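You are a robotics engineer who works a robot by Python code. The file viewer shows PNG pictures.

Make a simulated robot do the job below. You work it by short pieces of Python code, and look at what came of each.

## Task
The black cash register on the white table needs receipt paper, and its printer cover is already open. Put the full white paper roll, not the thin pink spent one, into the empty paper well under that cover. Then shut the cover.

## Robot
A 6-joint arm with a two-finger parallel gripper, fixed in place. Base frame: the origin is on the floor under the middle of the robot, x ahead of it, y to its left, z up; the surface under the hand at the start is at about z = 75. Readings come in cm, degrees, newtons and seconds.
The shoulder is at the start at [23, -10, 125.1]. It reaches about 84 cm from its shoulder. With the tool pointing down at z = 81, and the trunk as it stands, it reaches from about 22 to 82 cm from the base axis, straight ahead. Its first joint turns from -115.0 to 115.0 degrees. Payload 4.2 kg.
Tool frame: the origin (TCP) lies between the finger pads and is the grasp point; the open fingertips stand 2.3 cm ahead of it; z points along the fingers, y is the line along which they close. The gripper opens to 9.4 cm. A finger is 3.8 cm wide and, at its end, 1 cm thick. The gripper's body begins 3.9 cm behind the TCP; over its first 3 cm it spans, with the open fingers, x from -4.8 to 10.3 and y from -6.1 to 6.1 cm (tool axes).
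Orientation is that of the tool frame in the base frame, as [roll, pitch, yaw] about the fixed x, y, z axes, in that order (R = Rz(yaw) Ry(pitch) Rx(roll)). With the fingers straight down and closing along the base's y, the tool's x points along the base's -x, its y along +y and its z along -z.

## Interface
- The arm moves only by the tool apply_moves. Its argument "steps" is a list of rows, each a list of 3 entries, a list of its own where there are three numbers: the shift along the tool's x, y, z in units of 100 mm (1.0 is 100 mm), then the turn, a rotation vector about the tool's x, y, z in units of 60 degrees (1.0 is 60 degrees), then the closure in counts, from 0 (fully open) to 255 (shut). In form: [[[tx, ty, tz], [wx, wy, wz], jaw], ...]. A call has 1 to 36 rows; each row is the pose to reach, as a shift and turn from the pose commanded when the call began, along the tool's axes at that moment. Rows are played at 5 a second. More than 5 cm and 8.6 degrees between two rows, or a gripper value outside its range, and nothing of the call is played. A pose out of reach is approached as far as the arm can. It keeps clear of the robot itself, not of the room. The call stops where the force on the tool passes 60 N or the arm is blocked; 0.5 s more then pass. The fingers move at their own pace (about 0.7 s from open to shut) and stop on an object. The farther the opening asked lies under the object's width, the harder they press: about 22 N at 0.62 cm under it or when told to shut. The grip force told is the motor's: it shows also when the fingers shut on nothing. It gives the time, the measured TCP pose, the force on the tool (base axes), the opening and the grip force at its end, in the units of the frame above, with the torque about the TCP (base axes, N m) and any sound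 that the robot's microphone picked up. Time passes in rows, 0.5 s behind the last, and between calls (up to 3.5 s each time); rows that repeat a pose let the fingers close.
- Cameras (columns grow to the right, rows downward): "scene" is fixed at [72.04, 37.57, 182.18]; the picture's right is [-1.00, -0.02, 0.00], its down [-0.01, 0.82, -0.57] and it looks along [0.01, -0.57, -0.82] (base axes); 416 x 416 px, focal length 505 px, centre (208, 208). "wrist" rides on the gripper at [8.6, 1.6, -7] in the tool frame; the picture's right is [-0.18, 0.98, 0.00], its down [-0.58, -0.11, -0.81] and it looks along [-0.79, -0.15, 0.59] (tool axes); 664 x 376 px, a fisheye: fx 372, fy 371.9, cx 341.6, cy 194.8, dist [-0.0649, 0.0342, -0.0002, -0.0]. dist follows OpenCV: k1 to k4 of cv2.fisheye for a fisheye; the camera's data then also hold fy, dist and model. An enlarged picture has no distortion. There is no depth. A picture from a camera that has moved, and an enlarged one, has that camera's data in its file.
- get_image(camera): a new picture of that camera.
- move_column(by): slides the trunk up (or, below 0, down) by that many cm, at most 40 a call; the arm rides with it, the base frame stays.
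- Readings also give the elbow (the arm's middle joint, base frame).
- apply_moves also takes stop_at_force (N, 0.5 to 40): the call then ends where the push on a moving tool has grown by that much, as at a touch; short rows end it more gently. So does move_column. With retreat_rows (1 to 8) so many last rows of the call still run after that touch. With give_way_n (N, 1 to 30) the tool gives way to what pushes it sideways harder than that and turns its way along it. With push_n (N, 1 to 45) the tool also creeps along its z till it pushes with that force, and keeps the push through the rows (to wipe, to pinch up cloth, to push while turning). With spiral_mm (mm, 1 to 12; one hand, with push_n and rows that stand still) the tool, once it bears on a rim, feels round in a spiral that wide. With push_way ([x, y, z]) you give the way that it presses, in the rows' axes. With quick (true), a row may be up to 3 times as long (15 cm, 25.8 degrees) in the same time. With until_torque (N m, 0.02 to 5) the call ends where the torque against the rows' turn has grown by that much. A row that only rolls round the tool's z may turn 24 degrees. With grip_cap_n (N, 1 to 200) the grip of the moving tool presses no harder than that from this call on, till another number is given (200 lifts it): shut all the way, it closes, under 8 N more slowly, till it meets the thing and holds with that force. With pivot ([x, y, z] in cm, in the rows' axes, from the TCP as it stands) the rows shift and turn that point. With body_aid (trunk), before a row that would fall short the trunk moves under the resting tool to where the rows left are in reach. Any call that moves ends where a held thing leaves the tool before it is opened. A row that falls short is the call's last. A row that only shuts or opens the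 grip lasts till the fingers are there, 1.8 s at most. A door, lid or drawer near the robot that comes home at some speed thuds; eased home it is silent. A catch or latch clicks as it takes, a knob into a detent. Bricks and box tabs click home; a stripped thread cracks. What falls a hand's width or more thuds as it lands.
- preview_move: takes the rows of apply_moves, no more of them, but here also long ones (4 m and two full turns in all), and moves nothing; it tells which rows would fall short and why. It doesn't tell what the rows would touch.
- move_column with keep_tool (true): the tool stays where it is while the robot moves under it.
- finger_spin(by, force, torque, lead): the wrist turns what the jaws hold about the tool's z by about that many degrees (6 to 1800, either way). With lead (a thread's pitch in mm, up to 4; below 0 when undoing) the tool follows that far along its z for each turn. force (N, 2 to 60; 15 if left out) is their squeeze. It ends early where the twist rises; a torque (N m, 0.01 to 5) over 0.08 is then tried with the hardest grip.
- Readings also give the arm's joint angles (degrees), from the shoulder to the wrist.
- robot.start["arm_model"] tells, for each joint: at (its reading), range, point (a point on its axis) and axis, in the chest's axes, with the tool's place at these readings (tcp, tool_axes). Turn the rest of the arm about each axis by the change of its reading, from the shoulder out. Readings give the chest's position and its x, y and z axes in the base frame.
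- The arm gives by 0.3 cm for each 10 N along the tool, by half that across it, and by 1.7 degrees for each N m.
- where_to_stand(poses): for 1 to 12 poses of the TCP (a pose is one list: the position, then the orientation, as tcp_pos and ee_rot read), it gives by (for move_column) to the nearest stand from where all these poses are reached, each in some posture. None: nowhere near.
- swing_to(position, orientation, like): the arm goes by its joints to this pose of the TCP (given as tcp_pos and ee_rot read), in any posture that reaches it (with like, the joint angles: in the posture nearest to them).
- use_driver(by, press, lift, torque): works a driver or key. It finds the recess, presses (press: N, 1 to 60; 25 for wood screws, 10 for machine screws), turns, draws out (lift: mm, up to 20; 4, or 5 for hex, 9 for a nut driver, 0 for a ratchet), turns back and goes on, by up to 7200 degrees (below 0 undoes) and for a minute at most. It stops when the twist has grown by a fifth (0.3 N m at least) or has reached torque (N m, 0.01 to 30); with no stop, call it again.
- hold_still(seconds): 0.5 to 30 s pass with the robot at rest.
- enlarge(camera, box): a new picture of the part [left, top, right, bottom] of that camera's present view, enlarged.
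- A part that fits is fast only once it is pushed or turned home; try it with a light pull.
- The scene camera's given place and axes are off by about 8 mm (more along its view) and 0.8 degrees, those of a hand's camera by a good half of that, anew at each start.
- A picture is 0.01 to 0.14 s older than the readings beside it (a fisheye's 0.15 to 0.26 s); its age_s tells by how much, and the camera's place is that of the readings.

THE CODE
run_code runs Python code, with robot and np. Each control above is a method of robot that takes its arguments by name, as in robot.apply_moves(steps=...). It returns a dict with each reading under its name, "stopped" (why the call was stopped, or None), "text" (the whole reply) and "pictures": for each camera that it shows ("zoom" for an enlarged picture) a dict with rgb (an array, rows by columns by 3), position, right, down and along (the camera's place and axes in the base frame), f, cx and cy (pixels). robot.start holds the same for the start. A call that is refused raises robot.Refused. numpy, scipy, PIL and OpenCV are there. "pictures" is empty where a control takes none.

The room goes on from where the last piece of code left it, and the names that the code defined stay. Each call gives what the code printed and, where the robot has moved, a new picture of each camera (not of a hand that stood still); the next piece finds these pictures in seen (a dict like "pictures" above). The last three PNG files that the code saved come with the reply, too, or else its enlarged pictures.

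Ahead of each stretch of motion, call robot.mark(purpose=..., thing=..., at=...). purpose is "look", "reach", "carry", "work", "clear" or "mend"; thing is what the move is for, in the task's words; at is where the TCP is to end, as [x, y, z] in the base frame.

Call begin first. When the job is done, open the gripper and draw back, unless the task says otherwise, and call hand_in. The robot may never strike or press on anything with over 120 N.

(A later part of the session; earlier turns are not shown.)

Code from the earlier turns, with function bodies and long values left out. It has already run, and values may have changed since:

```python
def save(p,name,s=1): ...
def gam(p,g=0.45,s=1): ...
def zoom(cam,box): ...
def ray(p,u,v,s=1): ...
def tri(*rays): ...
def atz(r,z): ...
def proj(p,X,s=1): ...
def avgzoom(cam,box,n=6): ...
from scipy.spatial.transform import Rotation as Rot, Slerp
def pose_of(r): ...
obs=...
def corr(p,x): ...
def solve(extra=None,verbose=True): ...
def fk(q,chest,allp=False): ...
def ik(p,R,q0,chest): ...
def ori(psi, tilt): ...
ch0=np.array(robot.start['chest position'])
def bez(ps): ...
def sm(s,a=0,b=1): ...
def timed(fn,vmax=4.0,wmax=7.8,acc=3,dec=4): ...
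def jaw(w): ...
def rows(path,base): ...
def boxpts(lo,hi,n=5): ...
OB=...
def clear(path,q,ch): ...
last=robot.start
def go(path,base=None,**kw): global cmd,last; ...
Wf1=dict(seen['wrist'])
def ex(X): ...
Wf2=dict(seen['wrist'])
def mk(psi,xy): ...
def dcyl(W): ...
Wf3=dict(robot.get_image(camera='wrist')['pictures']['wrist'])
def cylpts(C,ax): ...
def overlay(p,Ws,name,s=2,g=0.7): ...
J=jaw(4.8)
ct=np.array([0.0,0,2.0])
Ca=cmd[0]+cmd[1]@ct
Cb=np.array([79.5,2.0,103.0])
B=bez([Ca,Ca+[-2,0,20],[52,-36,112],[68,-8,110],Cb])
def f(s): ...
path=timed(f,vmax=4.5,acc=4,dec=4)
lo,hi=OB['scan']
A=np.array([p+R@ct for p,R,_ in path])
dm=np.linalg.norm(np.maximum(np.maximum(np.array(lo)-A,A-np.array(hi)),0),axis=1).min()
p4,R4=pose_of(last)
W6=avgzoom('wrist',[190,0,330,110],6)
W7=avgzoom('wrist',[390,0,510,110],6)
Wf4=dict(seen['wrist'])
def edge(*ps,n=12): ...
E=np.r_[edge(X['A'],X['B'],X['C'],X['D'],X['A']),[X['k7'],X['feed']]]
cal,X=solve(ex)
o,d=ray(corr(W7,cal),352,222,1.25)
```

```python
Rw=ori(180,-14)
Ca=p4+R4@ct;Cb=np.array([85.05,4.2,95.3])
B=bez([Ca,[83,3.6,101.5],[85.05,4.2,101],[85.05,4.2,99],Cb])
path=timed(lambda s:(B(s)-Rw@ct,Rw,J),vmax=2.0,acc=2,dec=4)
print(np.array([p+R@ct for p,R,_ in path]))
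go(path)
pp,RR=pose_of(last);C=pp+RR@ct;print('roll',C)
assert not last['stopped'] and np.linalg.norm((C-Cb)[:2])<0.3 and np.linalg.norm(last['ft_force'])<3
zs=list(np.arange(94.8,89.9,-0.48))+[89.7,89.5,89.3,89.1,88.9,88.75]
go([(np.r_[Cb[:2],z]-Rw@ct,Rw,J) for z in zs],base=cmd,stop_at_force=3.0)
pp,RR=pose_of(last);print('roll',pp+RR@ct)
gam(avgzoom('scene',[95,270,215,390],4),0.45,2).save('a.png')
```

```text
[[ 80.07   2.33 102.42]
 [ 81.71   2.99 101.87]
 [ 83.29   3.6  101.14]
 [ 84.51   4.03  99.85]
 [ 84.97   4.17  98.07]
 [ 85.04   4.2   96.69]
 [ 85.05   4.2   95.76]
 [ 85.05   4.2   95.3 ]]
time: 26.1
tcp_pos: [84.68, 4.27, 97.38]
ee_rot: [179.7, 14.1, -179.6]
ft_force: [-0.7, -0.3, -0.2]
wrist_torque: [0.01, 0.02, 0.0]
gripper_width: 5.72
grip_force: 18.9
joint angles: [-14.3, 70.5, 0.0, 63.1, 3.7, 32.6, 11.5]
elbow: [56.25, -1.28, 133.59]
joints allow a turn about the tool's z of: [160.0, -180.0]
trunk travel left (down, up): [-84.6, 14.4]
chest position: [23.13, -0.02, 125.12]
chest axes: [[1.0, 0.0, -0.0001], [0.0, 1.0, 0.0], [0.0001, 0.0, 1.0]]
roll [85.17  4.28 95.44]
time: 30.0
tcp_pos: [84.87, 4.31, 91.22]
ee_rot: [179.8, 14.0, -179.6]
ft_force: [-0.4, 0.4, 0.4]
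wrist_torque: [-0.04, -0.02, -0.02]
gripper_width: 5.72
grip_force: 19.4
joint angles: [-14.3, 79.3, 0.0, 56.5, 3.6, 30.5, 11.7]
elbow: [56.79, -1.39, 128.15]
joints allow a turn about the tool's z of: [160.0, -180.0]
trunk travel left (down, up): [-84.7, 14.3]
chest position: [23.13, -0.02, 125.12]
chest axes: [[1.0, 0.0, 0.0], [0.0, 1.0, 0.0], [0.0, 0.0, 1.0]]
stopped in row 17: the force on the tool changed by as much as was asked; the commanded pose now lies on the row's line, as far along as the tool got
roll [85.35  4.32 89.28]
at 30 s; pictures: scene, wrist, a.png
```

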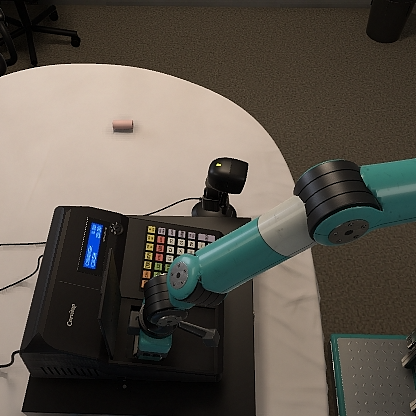

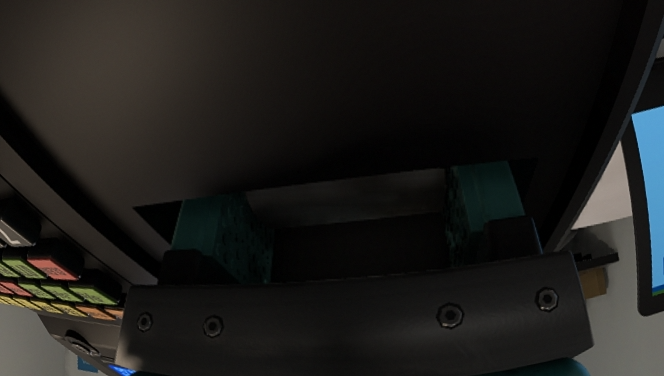

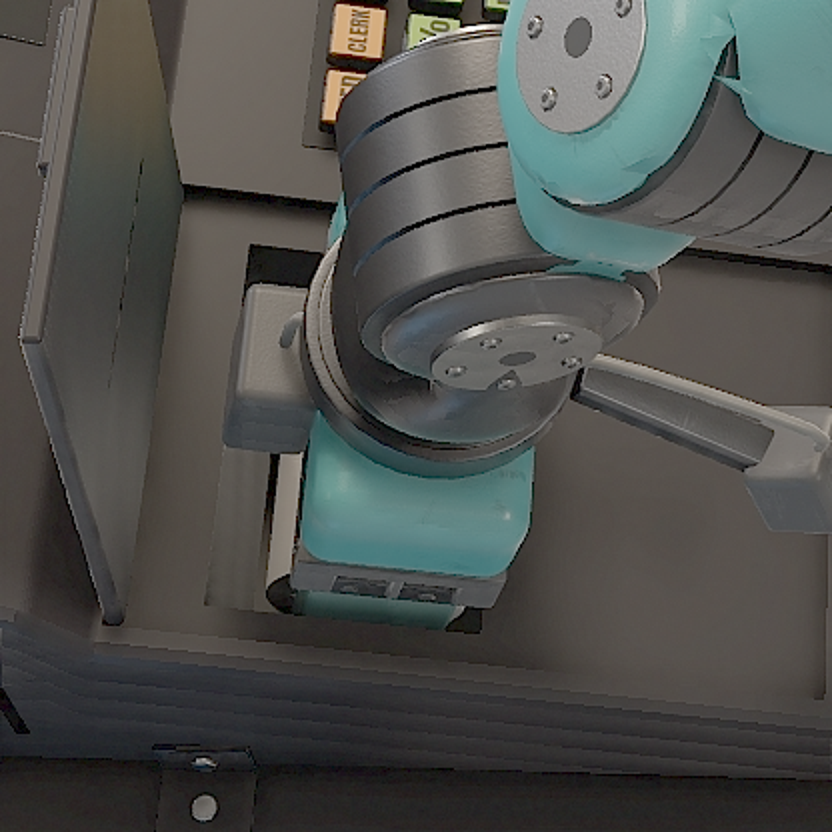

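```python
from scipy.interpolate import CubicSpline
p5,R5=pose_of(last);Jo=jaw(6.3)
Et=np.array([1.9,0,2.3])
E0=p5+R5@Et
way=np.array([np.r_[E0,14],np.r_[E0-R5[:,2]*3.5,14],np.r_[E0-R5[:,2]*7,14],[80.9,4.2,104,17],[82.0,4.15,112,22],[86.3,4.1,116.3,26],[90.3,4.1,115.2,27],[92.3,4.1,111.2,27]])
u=np.r_[0,np.cumsum(np.linalg.norm(np.diff(way[:,:3],axis=0),axis=1))];cs=CubicSpline(u/u[-1],way,bc_type='natural')
def f(s):
    w=cs(s);R=ori(180,-w[3]);return w[:3]-R@Et,R,Jo
path=timed(f,vmax=3.0,acc=4,dec=4)
HB=np.r_[boxpts([-1.9,-4.5,-3.9],[1.9,4.5,2.3],12),boxpts([-2.9,-6,-11],[2.9,6,-3.9],10),boxpts([-5.5,-3,-12],[0,3,-5],10),boxpts([7.5,-0.5,-11],[11.5,4,-6])]
def dseg(W,a,b):
    W=W[:,[0,2]];a=np.array(a);b=np.array(b);t=np.clip((W-a)@(b-a)/((b-a)@(b-a)),0,1);return np.linalg.norm(W-a-np.outer(t,b-a),axis=1).min()
dd=np.array([dseg(HB@R.T+p,[90.4,95],[89.55,113.1])-0.3 for p,R,_ in [f(s) for s in np.linspace(0,1,40)]]);print(dd)
qs=clear(path,last['joint angles'],ch0)
print(np.array([p+R@Et for p,R,_ in path]))
assert dd.min()>0.9
robot.mark(purpose='clear',thing='full white paper roll',at=path[3][0].tolist())
go([(p5,R5,Jo)])
assert last['gripper_width']>6.0
robot.mark(purpose='reach',thing='printer cover',at=path[-1][0].tolist())
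go(path)
print(cmd[0])
gam(avgzoom('scene',[60,230,220,390],4),0.45,2).save('a.png')
```

```text
[0.99 1.18 1.37 1.57 1.77 1.97 2.16 2.35 2.52 2.67 2.82 2.94 3.06 3.16 3.25 3.34 3.42 3.69 4.18 4.8  4.85 4.68 4.45 4.14 3.78 3.53 3.49 3.64 3.9
 4.1  4.06 3.76 3.22 2.62 2.12 1.76 1.62 1.61 1.48 1.29]
17 rows {'scan': np.float64(25.9), 'scanbase': np.float64(31.1), 'post': np.float64(27.7), 'table': np.float64(19.4), 'drawer': np.float64(7.9), 'reg': np.float64(2.5), 'cover': np.float64(0.4)} ikerr 0.0 
qmin [-16.  46.   0.  46.   4.  30.   7.] qmax [-14.  78.   0.  81.   9.  44.  13.] dq [1. 6. 0. 9. 1. 3. 1.]
[[ 83.42   4.31  89.21]
 [ 83.08   4.3   90.56]
 [ 82.56   4.29  92.58]
 [ 81.9    4.27  95.29]
 [ 81.4    4.25  98.02]
 [ 81.09   4.23 100.76]
 [ 80.92   4.2  103.51]
 [ 80.88   4.19 106.27]
 [ 81.13   4.17 109.02]
 [ 81.87   4.15 111.69]
 [ 83.22   4.13 114.14]
 [ 85.34   4.11 115.98]
 [ 88.12   4.1  116.27]
 [ 90.55   4.1  114.95]
 [ 91.64   4.1  113.18]
 [ 92.1    4.1  111.87]
 [ 92.3    4.1  111.2 ]]
time: 30.5
tcp_pos: [84.81, 4.34, 91.12]
ee_rot: [179.8, 14.0, -179.6]
ft_force: [0.4, 0.2, 0.4]
mean force: [-0.11, -0.42, 0.2]
wrist_torque: [-0.02, 0.02, -0.02]
gripper_width: 6.29
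grip_force: 0.1
joint angles: [-14.4, 79.1, 0.0, 56.9, 3.6, 30.2, 11.7]
elbow: [56.93, -1.15, 128.08]
joints allow a turn about the tool's z of: [160.0, -180.0]
trunk travel left (down, up): [-84.7, 14.3]
chest position: [23.13, -0.03, 125.12]
chest axes: [[1.0, 0.0, 0.0], [0.0, 1.0, 0.0001], [0.0, -0.0001, 1.0]]
time: 34.4
tcp_pos: [92.77, 3.96, 114.26]
ee_rot: [-179.7, 27.1, -179.8]
ft_force: [0.2, -0.5, -0.1]
wrist_torque: [-0.01, 0.04, 0.01]
gripper_width: 6.29
grip_force: 0.1
joint angles: [-13.9, 63.8, 0.0, 46.4, 8.8, 43.0, 6.3]
elbow: [55.23, -2.0, 137.4]
joints allow a turn about the tool's z of: [160.0, -170.0]
trunk travel left (down, up): [-84.7, 14.3]
chest position: [23.13, -0.02, 125.12]
chest axes: [[1.0, 0.0, -0.0001], [0.0, 1.0, 0.0], [0.0001, 0.0, 1.0]]
[ 92.95   4.1  114.11]
at 34 s; pictures: scene, wrist, a.png
```

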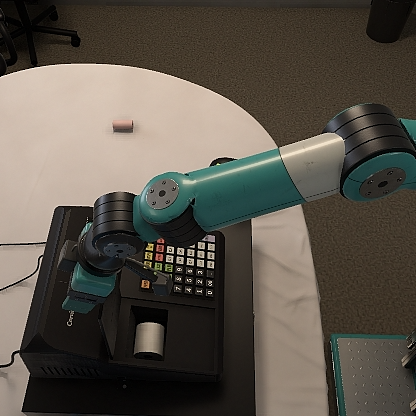

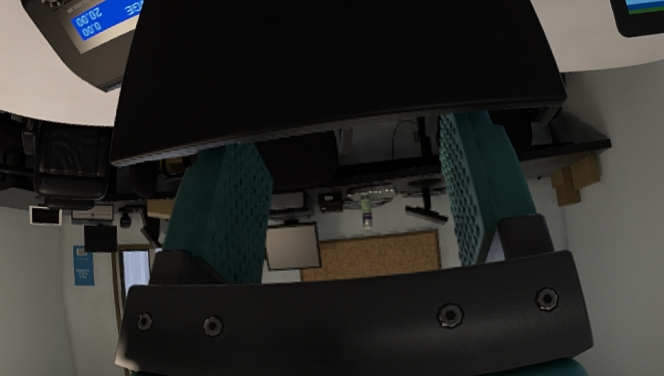

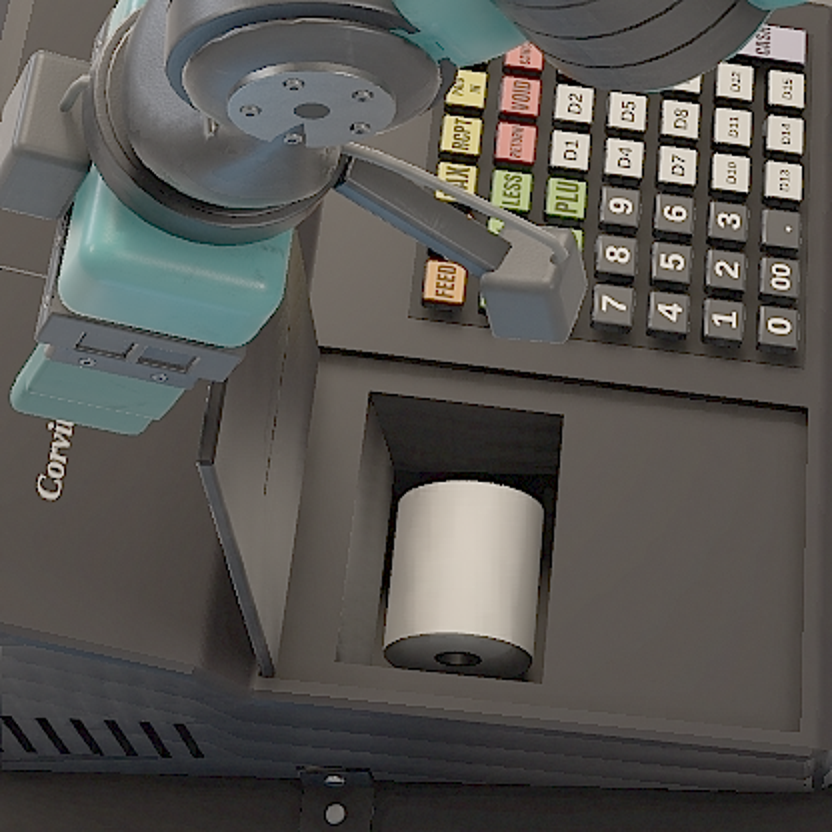

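```python
H=np.array([90.4,4.1,95.0])
E0=cmd[0]+cmd[1]@Et;a0=np.degrees(np.arctan2(E0[2]-H[2],E0[0]-H[0]));r0=np.linalg.norm(E0-H);print(a0,r0)
def arc(a):
    t=np.clip((a-a0)/(184-a0),0,1);r=r0+(15.8-r0)*t;R=ori(180,-(27-11*t))
    return H+r*np.array([np.cos(np.radians(a)),0,np.sin(np.radians(a))])-R@Et,R,Jo
path=timed(lambda s:arc(a0+(184-a0)*s),vmax=1.4,acc=5,dec=5)
qs=clear(path,last['joint angles'],ch0)
robot.mark(purpose='work',thing='printer cover',at=arc(193)[0].tolist())
go(path,base=cmd)
gam(avgzoom('scene',[90,250,240,400],4),0.45,2).save('a.png')
gam(robot.get_image(camera='wrist')['pictures']['wrist'],0.45,1.5).save('b.png')
```

```text
83.31068460236597 16.311039206623228
25 rows {'scan': np.float64(25.6), 'scanbase': np.float64(33.5), 'post': np.float64(28.8), 'table': np.float64(24.0), 'drawer': np.float64(12.5), 'reg': np.float64(7.1), 'cover': np.float64(2.7)} ikerr 0.0 
qmin [-17.  48.   0.  47.   5.  12.   7.] qmax [-14.  63.   0.  95.   9.  43.  16.] dq [0. 2. 0. 5. 0. 2. 1.]
time: 39.7
tcp_pos: [75.72, 4.32, 96.76]
ee_rot: [-179.6, 16.0, -179.8]
ft_force: [-0.2, 0.1, 0.5]
wrist_torque: [0.0, -0.03, -0.01]
gripper_width: 6.29
grip_force: 0.0
joint angles: [-17.5, 60.2, 0.0, 91.7, 5.2, 12.8, 15.5]
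elbow: [53.58, -0.25, 139.26]
joints allow a turn about the tool's z of: [150.0, -180.0]
trunk travel left (down, up): [-84.7, 14.3]
chest position: [23.13, -0.02, 125.12]
chest axes: [[1.0, 0.0, -0.0001], [0.0, 1.0, 0.0], [0.0001, 0.0, 1.0]]
heard: click
at 40 s; pictures: scene, wrist, a.png, b.png
```

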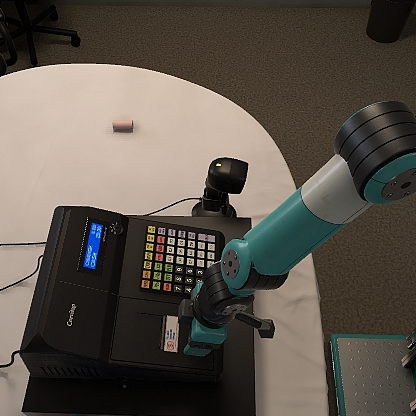

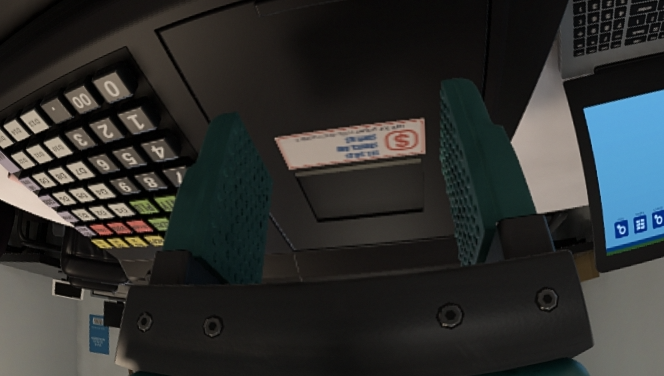

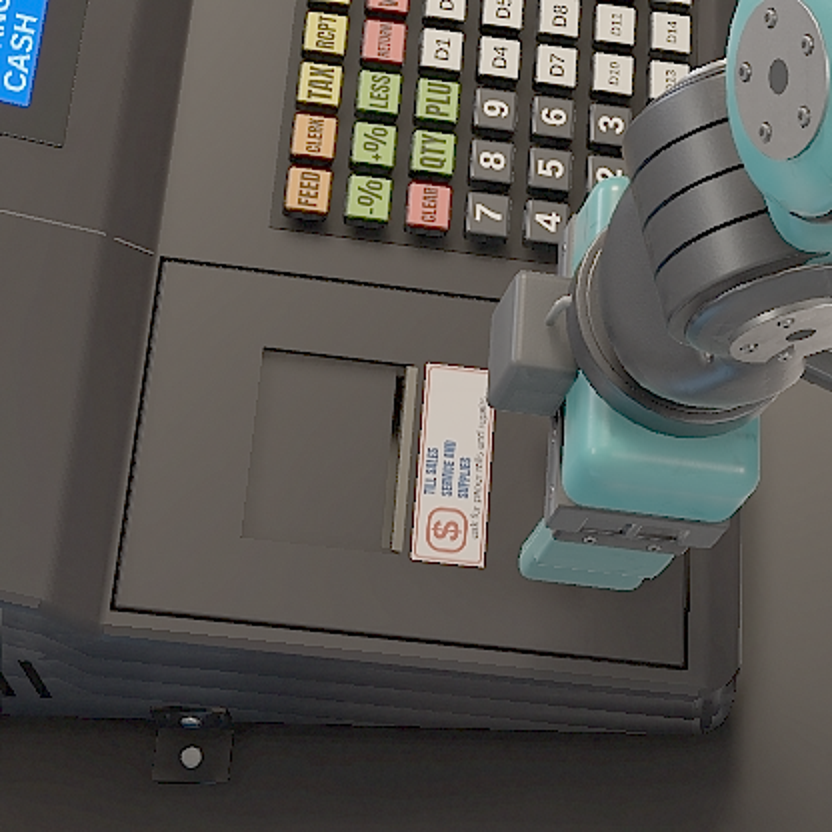

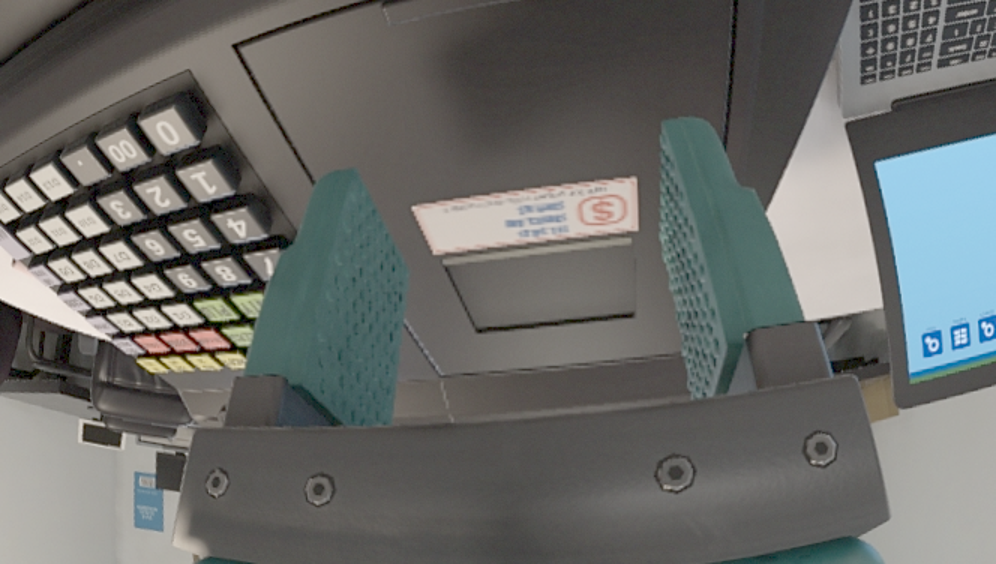

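```python
gam(avgzoom('wrist',[120,0,220,90],6),0.45,1).save('a.png')
gam(avgzoom('scene',[165,325,235,395],6),0.45,2).save('b.png')
gam(avgzoom('wrist',[440,0,540,90],6),0.4,1).save('c.png')
```

```text
at 40 s; pictures: a.png, b.png, c.png
```

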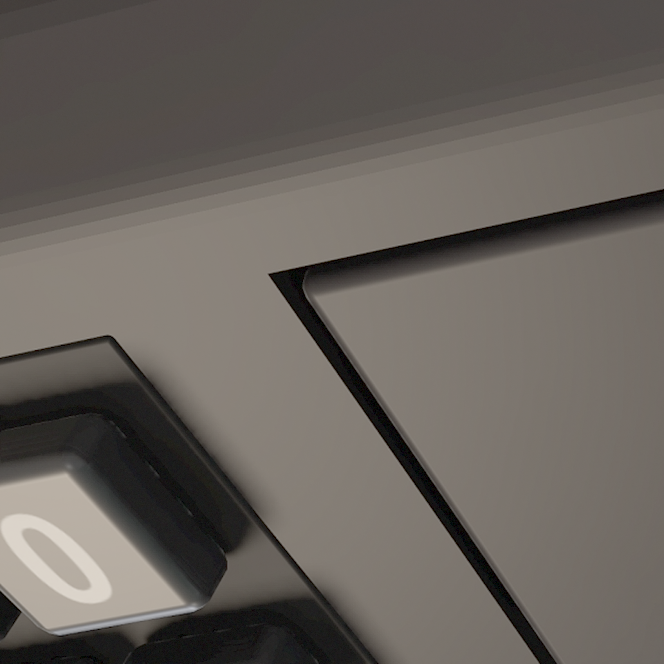

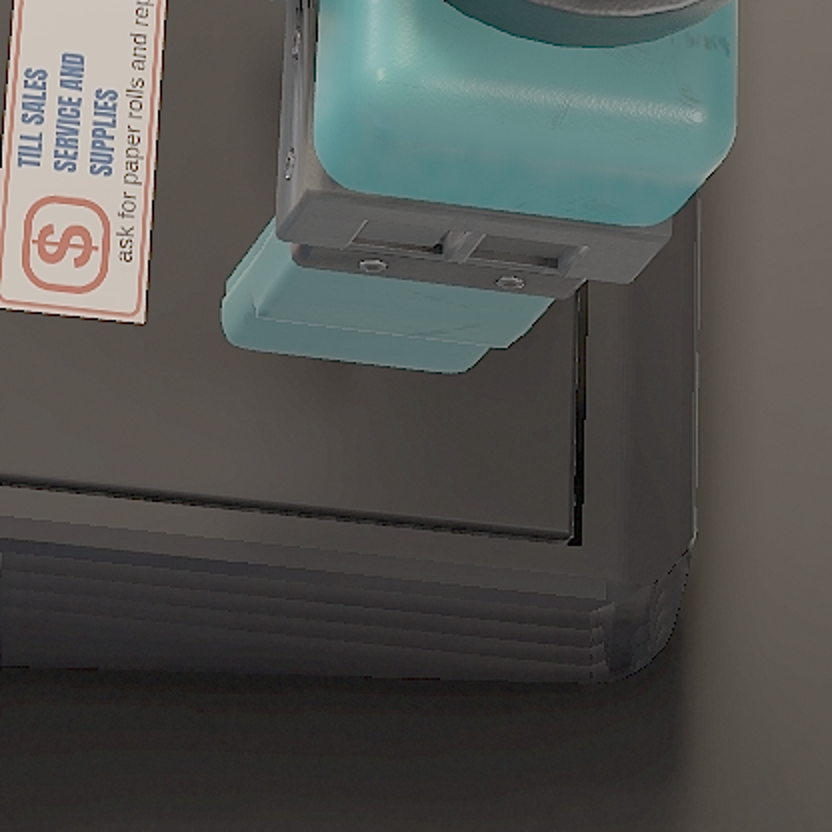

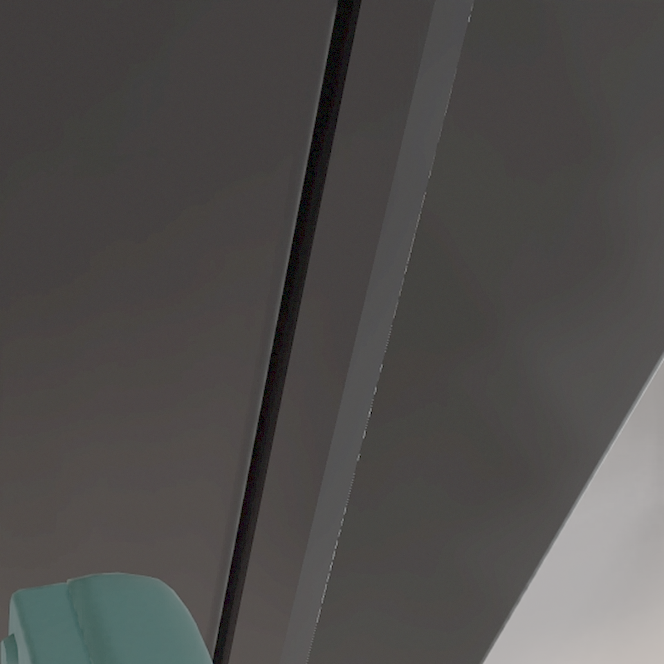

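```python
pa,Ra=cmd;pb=pa+np.array([-9,0,15.])
robot.mark(purpose='clear',thing='printer cover',at=pb.tolist())
go(timed(lambda s:(pa*(1-s)+pb*s,Ra,Jo*(1-s)),vmax=3.5,acc=3,dec=3),base=cmd)
gam(avgzoom('scene',[0,130,286,416],3),0.6,2).save('a.png')
```

```text
time: 41.6
tcp_pos: [66.62, 4.16, 111.7]
ee_rot: [-179.8, 16.2, -180.0]
ft_force: [-0.5, -0.2, -0.5]
wrist_torque: [-0.02, 0.02, 0.0]
gripper_width: 9.21
grip_force: 0.0
joint angles: [-21.3, 31.8, 0.0, 115.8, 6.2, 17.2, 18.5]
elbow: [42.98, -2.11, 152.96]
joints allow a turn about the tool's z of: [150.0, -190.0]
trunk travel left (down, up): [-84.7, 14.3]
chest position: [23.13, -0.02, 125.12]
chest axes: [[1.0, 0.0, -0.0001], [0.0, 1.0, 0.0], [0.0001, 0.0, 1.0]]
at 42 s; pictures: scene, wrist, a.png
```

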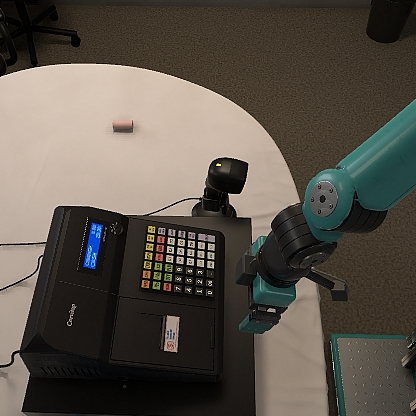

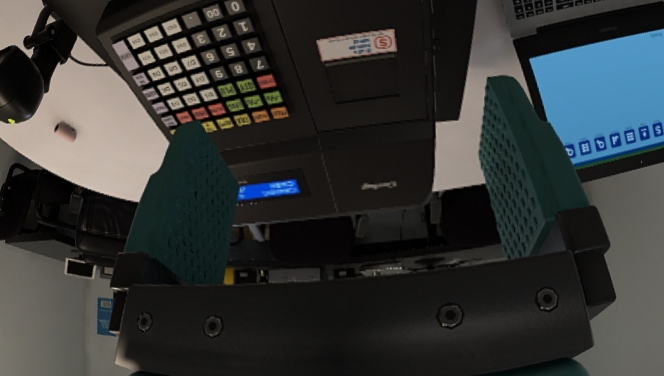

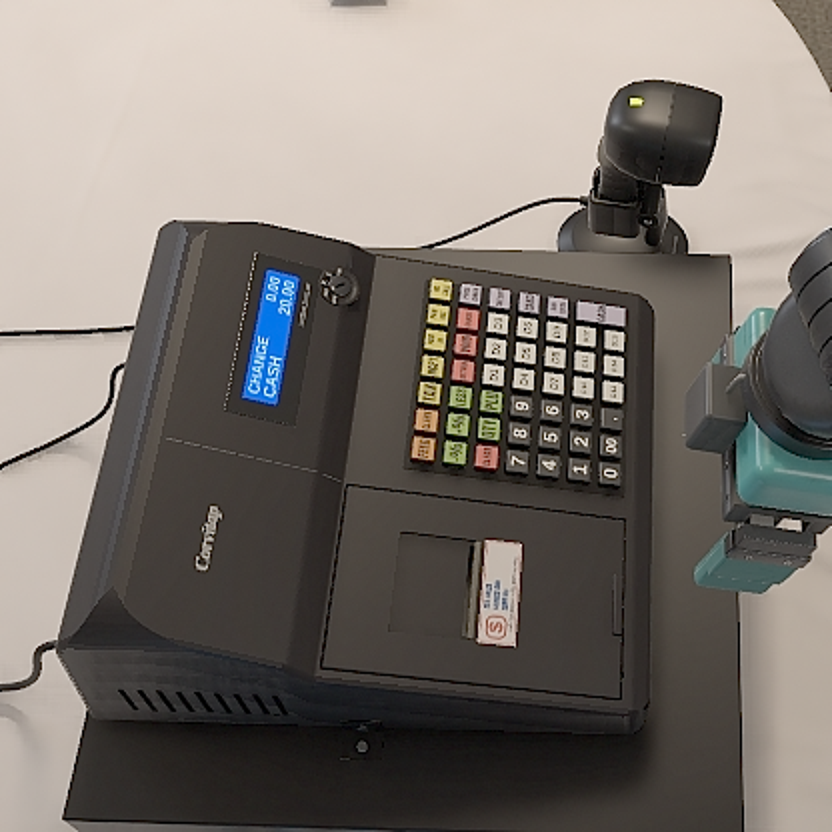

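Request:
hand_in()

```text
Handed in.
```

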